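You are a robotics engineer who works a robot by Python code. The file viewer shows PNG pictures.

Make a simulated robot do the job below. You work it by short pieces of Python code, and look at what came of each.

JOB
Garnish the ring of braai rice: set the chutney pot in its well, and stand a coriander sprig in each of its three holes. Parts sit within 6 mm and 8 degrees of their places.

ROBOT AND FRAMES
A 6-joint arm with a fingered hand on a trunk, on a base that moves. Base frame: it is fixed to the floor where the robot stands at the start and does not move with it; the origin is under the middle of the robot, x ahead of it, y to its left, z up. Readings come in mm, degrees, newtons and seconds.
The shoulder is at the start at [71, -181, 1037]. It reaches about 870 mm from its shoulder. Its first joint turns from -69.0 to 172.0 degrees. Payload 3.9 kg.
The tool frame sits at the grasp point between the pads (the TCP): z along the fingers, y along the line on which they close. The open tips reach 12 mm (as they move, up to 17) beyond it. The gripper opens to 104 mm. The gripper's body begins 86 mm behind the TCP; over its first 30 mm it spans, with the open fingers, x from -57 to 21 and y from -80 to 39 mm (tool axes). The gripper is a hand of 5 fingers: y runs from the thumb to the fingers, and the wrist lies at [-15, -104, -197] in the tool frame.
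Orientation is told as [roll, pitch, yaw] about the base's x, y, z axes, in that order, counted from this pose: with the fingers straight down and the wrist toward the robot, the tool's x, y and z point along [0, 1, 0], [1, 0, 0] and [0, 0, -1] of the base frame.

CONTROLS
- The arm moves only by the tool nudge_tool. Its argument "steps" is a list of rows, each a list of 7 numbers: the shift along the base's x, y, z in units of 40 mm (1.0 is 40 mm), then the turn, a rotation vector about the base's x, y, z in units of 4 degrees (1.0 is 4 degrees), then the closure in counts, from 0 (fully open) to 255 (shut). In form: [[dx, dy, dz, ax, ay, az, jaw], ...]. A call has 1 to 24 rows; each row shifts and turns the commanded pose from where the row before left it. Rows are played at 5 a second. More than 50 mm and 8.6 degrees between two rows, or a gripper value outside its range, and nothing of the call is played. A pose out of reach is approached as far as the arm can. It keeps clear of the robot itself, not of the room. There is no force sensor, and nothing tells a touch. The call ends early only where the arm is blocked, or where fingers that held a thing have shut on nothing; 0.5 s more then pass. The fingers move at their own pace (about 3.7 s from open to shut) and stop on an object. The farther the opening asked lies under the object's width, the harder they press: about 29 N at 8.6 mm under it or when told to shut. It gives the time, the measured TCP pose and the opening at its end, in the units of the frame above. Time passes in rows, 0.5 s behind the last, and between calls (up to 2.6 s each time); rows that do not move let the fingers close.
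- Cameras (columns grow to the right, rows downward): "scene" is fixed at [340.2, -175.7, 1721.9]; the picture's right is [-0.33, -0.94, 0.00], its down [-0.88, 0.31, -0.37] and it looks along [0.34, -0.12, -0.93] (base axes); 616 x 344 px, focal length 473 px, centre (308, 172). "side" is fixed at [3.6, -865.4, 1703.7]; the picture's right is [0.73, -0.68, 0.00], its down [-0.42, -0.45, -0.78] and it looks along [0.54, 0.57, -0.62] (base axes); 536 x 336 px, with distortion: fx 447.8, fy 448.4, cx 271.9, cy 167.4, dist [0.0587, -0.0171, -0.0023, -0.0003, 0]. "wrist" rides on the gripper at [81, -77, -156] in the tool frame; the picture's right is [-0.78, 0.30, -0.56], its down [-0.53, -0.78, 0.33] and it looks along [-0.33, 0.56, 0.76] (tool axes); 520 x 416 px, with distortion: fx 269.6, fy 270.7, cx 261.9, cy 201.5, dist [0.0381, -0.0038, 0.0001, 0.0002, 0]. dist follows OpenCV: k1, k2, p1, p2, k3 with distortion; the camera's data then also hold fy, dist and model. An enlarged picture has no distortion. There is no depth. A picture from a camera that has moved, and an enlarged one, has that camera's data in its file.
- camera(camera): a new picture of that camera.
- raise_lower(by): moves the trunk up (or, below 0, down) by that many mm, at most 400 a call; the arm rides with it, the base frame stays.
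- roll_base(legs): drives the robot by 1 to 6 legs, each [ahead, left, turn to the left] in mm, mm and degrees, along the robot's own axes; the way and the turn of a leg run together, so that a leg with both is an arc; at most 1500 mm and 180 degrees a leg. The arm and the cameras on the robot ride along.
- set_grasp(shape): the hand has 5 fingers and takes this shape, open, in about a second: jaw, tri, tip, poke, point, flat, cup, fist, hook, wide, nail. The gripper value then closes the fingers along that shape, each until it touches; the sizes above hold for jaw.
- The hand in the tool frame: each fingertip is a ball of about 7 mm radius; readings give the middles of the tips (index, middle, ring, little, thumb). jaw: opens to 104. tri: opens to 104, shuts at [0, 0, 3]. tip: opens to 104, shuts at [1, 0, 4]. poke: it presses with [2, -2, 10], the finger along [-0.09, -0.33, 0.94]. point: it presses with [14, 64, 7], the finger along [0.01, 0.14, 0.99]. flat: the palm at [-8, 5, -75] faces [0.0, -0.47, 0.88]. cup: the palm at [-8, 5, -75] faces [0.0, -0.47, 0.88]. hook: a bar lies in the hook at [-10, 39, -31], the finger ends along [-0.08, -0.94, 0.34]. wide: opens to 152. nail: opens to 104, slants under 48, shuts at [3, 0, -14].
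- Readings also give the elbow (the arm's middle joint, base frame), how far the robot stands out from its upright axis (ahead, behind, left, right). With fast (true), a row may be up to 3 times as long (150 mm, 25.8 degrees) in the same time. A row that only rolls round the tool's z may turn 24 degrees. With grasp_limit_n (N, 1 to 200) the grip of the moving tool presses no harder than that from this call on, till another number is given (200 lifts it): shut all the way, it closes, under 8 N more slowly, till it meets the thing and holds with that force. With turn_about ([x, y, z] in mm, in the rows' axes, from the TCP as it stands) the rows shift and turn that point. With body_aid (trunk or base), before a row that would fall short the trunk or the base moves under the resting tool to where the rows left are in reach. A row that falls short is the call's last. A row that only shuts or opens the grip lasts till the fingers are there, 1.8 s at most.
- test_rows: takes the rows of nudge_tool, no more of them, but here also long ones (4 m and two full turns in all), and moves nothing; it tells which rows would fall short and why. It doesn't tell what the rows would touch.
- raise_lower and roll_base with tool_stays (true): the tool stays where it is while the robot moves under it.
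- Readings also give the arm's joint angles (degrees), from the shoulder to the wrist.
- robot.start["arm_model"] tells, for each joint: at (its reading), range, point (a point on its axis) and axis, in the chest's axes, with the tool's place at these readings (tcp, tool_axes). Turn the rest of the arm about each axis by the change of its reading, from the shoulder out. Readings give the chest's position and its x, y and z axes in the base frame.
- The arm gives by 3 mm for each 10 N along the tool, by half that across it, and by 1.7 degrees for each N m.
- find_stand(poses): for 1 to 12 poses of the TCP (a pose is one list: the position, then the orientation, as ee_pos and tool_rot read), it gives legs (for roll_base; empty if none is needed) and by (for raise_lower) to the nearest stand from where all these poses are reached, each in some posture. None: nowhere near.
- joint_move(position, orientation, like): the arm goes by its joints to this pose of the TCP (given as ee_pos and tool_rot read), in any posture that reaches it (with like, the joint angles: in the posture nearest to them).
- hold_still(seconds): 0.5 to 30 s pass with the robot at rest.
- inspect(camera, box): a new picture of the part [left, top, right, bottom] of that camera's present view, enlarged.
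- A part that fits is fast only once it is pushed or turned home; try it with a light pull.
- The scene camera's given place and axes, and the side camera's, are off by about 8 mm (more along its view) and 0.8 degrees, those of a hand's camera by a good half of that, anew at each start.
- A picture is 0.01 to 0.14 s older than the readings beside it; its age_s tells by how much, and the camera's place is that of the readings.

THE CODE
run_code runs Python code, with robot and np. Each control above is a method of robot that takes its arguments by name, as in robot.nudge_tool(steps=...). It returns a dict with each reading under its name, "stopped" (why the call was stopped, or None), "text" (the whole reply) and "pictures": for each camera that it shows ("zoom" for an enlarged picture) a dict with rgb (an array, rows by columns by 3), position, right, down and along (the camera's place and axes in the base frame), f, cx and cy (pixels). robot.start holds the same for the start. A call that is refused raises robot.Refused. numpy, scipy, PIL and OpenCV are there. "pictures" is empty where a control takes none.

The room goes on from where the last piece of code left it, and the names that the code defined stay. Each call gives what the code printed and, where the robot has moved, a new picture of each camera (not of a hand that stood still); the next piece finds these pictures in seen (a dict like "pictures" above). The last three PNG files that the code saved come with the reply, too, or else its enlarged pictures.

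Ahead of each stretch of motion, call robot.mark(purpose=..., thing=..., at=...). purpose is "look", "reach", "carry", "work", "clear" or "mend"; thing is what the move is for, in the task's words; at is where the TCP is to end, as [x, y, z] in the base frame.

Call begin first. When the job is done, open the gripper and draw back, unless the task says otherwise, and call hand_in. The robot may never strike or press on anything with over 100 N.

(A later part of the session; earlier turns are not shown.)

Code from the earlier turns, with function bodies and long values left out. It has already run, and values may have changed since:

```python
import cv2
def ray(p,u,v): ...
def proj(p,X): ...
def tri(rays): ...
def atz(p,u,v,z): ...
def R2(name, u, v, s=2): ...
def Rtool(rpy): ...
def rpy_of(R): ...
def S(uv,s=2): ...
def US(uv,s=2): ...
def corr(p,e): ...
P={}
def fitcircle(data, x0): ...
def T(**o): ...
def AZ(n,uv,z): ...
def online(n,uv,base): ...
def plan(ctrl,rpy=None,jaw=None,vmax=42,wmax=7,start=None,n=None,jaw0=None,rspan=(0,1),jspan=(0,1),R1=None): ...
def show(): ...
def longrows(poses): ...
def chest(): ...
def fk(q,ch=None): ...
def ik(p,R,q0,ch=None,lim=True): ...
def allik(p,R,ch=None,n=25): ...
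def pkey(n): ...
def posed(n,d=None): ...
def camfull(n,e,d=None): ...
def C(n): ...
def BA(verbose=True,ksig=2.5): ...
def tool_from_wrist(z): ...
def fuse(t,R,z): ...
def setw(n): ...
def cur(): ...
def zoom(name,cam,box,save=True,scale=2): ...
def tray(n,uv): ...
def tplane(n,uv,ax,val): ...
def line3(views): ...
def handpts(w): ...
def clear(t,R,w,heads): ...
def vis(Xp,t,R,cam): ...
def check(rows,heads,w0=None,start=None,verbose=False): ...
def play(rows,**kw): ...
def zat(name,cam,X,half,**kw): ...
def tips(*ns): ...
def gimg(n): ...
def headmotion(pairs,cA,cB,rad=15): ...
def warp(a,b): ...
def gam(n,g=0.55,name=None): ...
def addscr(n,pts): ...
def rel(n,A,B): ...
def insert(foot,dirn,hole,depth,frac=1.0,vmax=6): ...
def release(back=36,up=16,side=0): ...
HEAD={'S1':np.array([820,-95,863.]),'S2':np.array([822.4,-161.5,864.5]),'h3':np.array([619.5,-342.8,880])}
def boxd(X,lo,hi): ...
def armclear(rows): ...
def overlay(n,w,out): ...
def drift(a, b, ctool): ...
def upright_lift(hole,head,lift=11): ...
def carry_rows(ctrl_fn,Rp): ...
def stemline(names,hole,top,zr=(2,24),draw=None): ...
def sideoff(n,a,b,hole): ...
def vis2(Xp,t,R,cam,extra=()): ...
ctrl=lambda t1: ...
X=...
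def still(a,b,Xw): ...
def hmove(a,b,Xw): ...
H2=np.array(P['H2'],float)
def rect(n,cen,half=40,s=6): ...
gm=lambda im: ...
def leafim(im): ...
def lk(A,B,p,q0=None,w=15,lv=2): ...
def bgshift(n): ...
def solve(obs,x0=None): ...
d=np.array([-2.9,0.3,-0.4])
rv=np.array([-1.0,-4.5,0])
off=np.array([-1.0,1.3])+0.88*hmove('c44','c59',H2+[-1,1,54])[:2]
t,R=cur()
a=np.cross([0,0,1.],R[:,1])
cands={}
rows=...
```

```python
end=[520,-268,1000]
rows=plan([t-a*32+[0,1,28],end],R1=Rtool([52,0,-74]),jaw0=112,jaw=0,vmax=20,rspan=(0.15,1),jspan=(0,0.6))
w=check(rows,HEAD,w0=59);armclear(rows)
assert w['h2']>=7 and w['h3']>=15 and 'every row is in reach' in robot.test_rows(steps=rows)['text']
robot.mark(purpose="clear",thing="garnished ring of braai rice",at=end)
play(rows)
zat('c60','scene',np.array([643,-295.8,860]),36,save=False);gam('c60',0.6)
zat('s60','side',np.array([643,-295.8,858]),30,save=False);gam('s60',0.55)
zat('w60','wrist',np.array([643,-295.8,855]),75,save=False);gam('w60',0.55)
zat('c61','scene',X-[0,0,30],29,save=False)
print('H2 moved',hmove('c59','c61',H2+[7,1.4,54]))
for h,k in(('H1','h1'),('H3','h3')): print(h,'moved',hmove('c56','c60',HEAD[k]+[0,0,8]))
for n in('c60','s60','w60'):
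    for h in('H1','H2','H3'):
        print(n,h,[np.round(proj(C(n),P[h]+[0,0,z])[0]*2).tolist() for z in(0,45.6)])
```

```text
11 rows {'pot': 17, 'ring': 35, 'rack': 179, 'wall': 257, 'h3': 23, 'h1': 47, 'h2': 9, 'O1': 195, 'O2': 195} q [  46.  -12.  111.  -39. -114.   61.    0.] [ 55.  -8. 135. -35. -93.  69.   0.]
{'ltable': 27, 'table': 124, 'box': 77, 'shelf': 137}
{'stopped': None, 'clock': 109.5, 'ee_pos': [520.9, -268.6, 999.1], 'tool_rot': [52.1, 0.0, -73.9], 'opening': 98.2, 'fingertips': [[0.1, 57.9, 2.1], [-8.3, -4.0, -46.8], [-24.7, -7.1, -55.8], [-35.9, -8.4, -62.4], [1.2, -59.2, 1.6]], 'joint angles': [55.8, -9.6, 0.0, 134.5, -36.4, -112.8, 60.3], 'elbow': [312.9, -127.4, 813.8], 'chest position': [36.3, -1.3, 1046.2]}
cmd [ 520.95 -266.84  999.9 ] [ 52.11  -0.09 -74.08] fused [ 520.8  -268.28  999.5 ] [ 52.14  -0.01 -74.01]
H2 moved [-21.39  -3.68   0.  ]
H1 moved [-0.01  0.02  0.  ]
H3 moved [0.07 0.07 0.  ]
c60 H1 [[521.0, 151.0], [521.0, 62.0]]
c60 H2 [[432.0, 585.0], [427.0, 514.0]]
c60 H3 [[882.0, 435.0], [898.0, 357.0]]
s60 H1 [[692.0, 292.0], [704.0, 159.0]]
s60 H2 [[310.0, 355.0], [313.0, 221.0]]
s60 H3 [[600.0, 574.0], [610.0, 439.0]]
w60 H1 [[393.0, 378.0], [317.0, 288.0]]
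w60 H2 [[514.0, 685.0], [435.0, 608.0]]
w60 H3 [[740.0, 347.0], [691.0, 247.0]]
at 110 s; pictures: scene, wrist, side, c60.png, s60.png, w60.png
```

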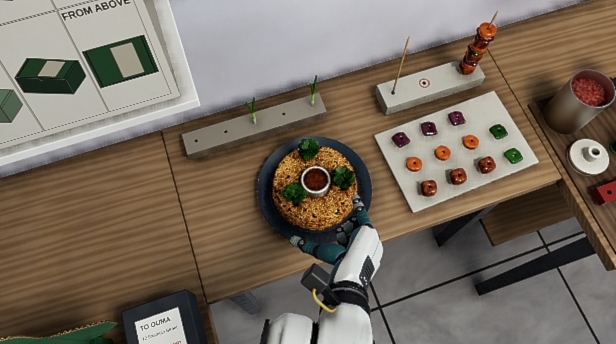

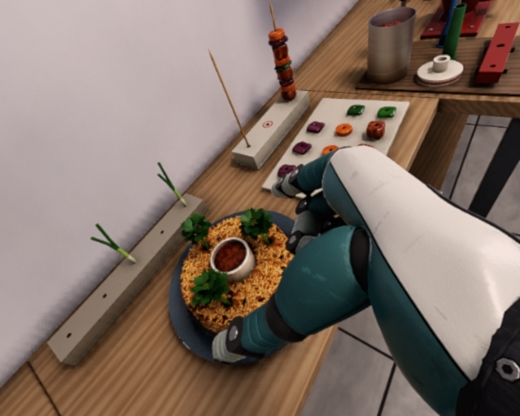

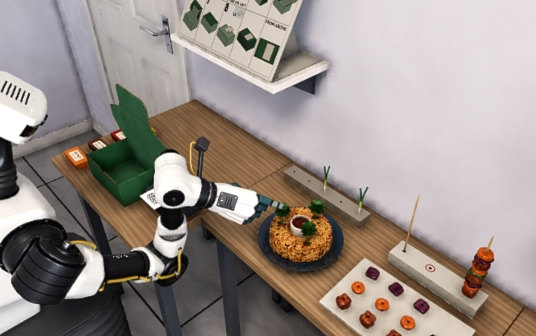

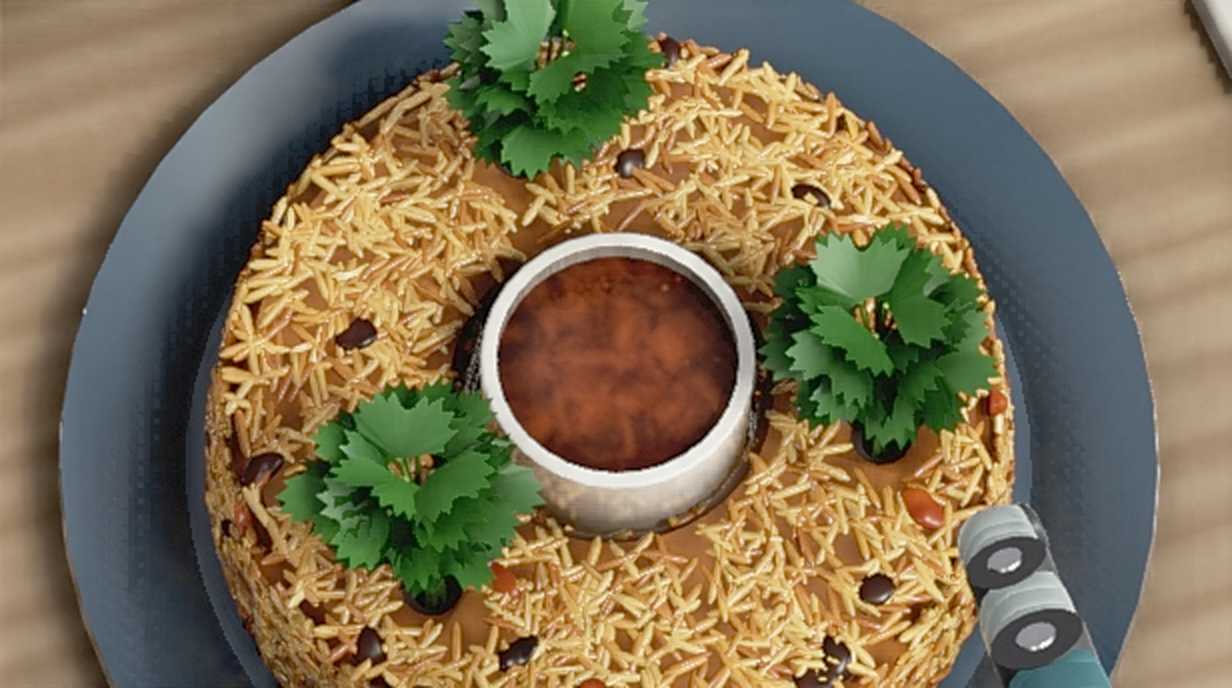

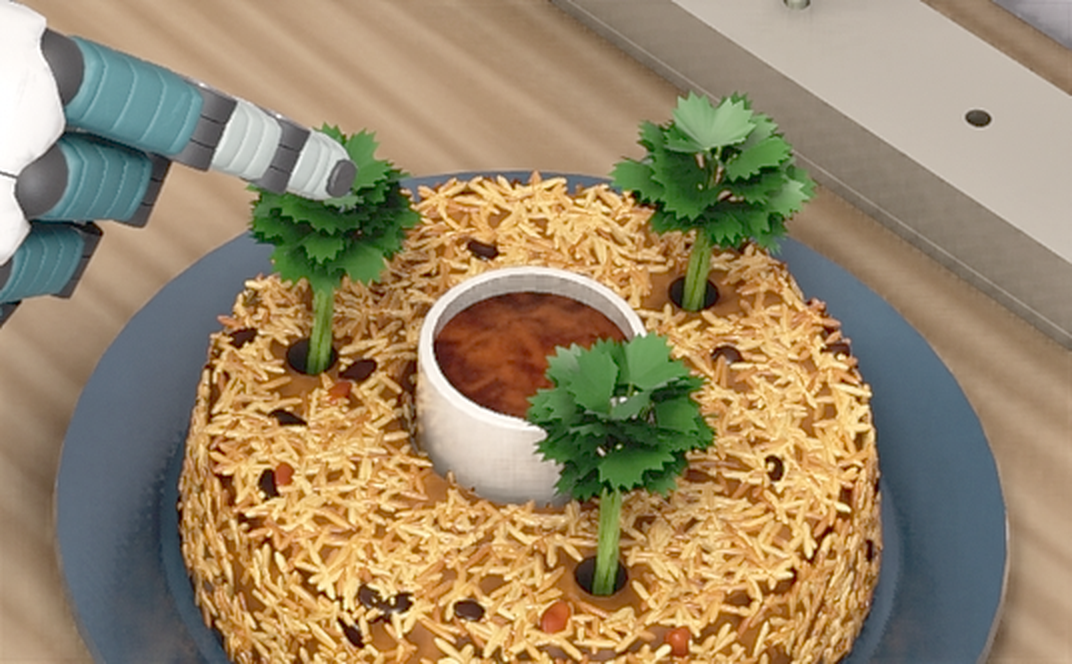

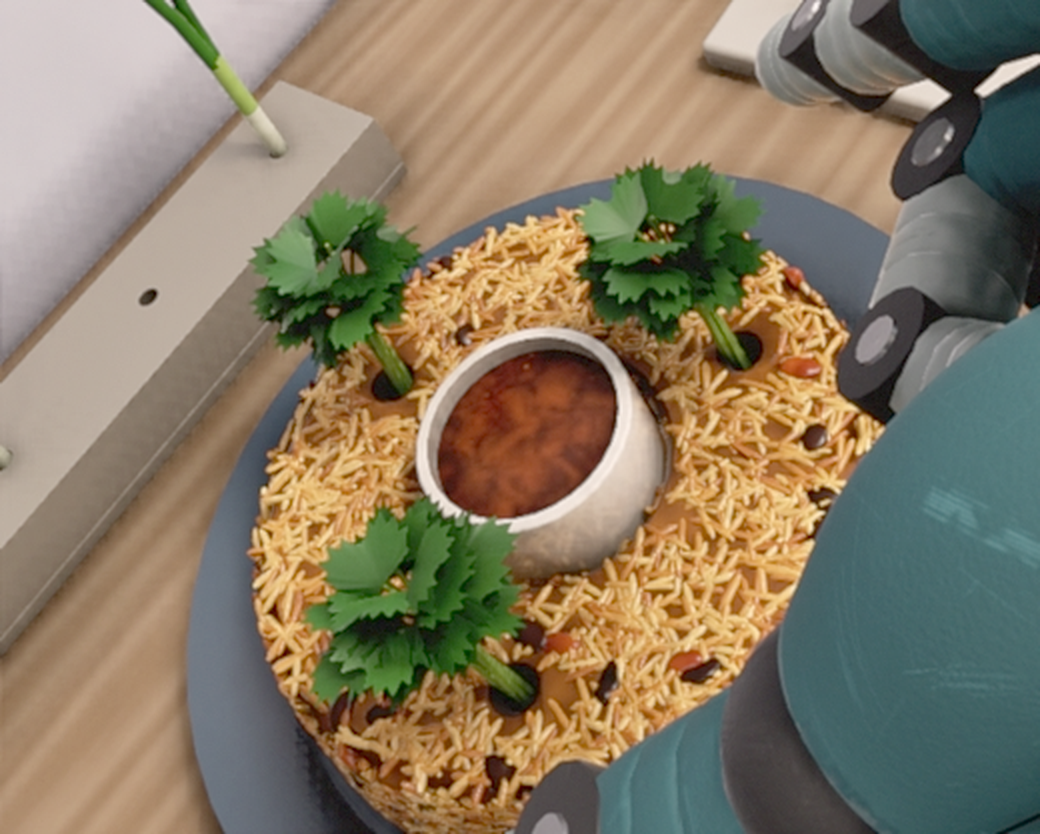

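```python
cen=H2+[7,1.4,54]
f=lambda n:(lambda g:cv2.GaussianBlur(g,(0,0),1)-cv2.GaussianBlur(g,(0,0),6))(np.log(rect(n,cen)[0][...,1].astype('float32')+12))
A,B=f('c59'),f('c61');m=cv2.matchTemplate(B,A[150:330,150:330],cv2.TM_CCOEFF_NORMED);_,mx,_,loc=cv2.minMaxLoc(m);print('shift mm',(np.array(loc)-150)/6,'score',mx)
# head centres from outlines in the scene and side pictures
def tri(l):
    A_=np.zeros((3,3));b=np.zeros(3)
    for n,uv in l:
        o,d=ray(C(n),*S(uv));M_=np.eye(3)-np.outer(d,d);A_+=M_;b+=M_@o
    return np.linalg.solve(A_,b)
for h,l in dict(H1=[('c60',(553,70)),('s60',(713,175)),('w60',(335,280))],H2=[('c60',(412,489)),('s60',(333,208)),('w60',(415,605))],H3=[('c60',(880,337)),('s60',(621,420)),('w60',(671,250))]).items():
    q=tri(l)-P[h];r=np.hypot(*q[:2]);print(h,np.round(q,1),'lean',round(np.degrees(np.arctan((r-2.5)/q[2])),1))
print(sideoff('s60',(317,368),(324,290),P['H2']),sideoff('w60',(525,693),(478,657),P['H2']))
print(sideoff('s60',(603,588),(612,495),P['H3']),sideoff('w60',(740,363),(707,312),P['H3']))
print(sideoff('s60',(692,305),(703,235),P['H1']),sideoff('w60',(405,386),(374,338),P['H1']))
```

```text
shift mm [0. 0.] score 0.8869620561599731
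H1 [-2.8 -5.  45.2] lean 4.1
H2 [ 6.7  1.1 44.1] lean 5.6
H3 [ 5.2  2.1 45.8] lean 3.9
([0.16, 1.77, 4.08], array([ 0.67, -0.74, -0.05])) ([1.93, 0.1, -2.54], array([-0.07, -1.  ,  0.06]))
([0.32, 0.86, 1.65], array([ 0.63, -0.77, -0.02])) ([-0.07, -2.16, -5.17], array([-0.49, -0.87,  0.07]))
([-1.42, 0.24, 2.62], array([ 0.59, -0.8 , -0.05])) ([-0.77, 1.63, 5.09], array([-0.37, -0.93, -0.08]))
at 110 s; pictures: none, as the robot has not moved
```

```python
zat('s62','side',H2+[3,0,30],15,save=False);gam('s62',0.5)
zat('w62','wrist',H2+[3,0,30],36,save=False);gam('w62',0.5)
for n in('s62','w62'): print(n,[np.round(proj(C(n),H2+[0,0,z])[0]*2).tolist() for z in(0,20,45.6)])
```

```text
s62 [[517.0, 511.0], [519.0, 395.0], [522.0, 243.0]]
w62 [[644.0, 536.0], [576.0, 469.0], [480.0, 375.0]]
at 110 s; pictures: s62.png, w62.png
```

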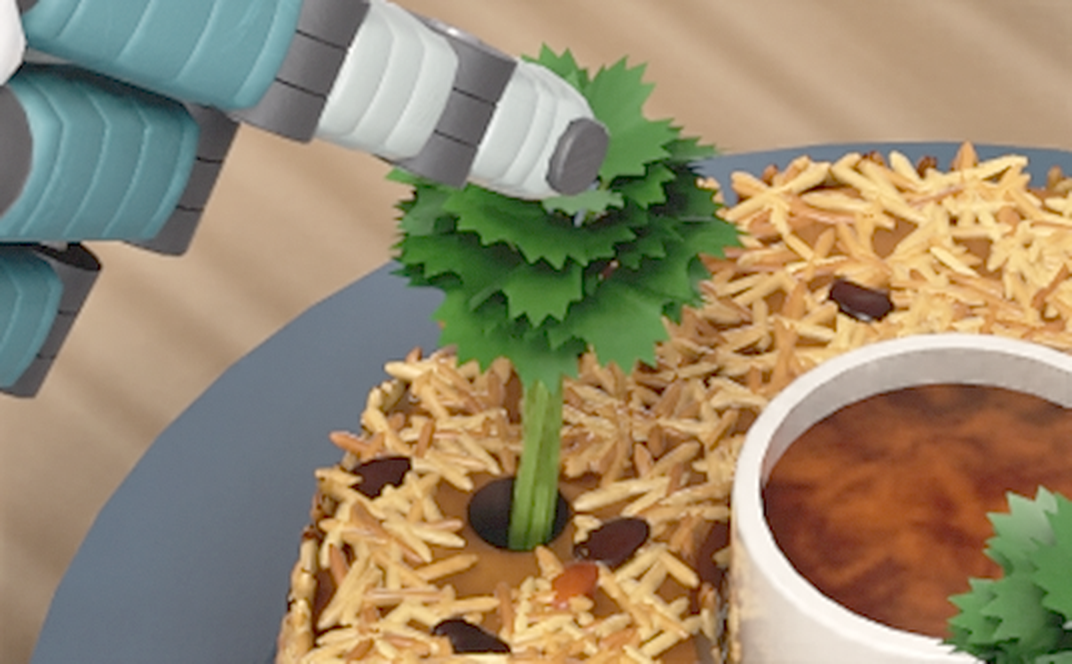

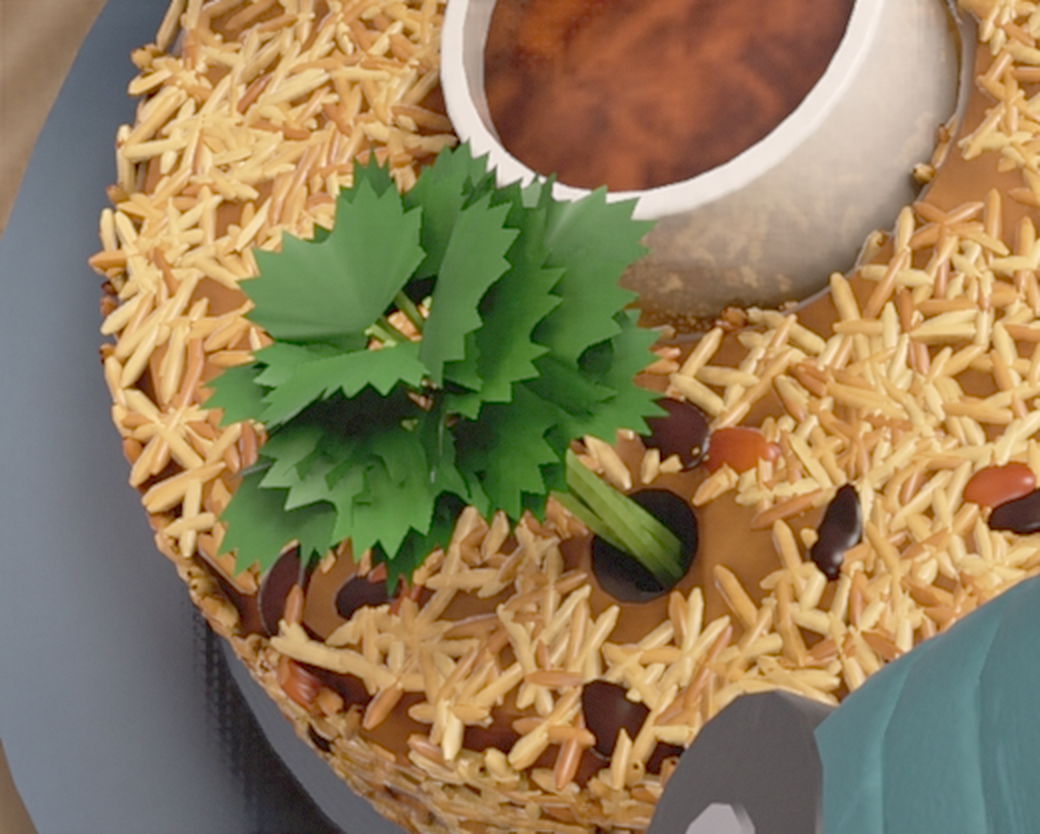

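Request:
hand_in()

```text
Handed in.
```

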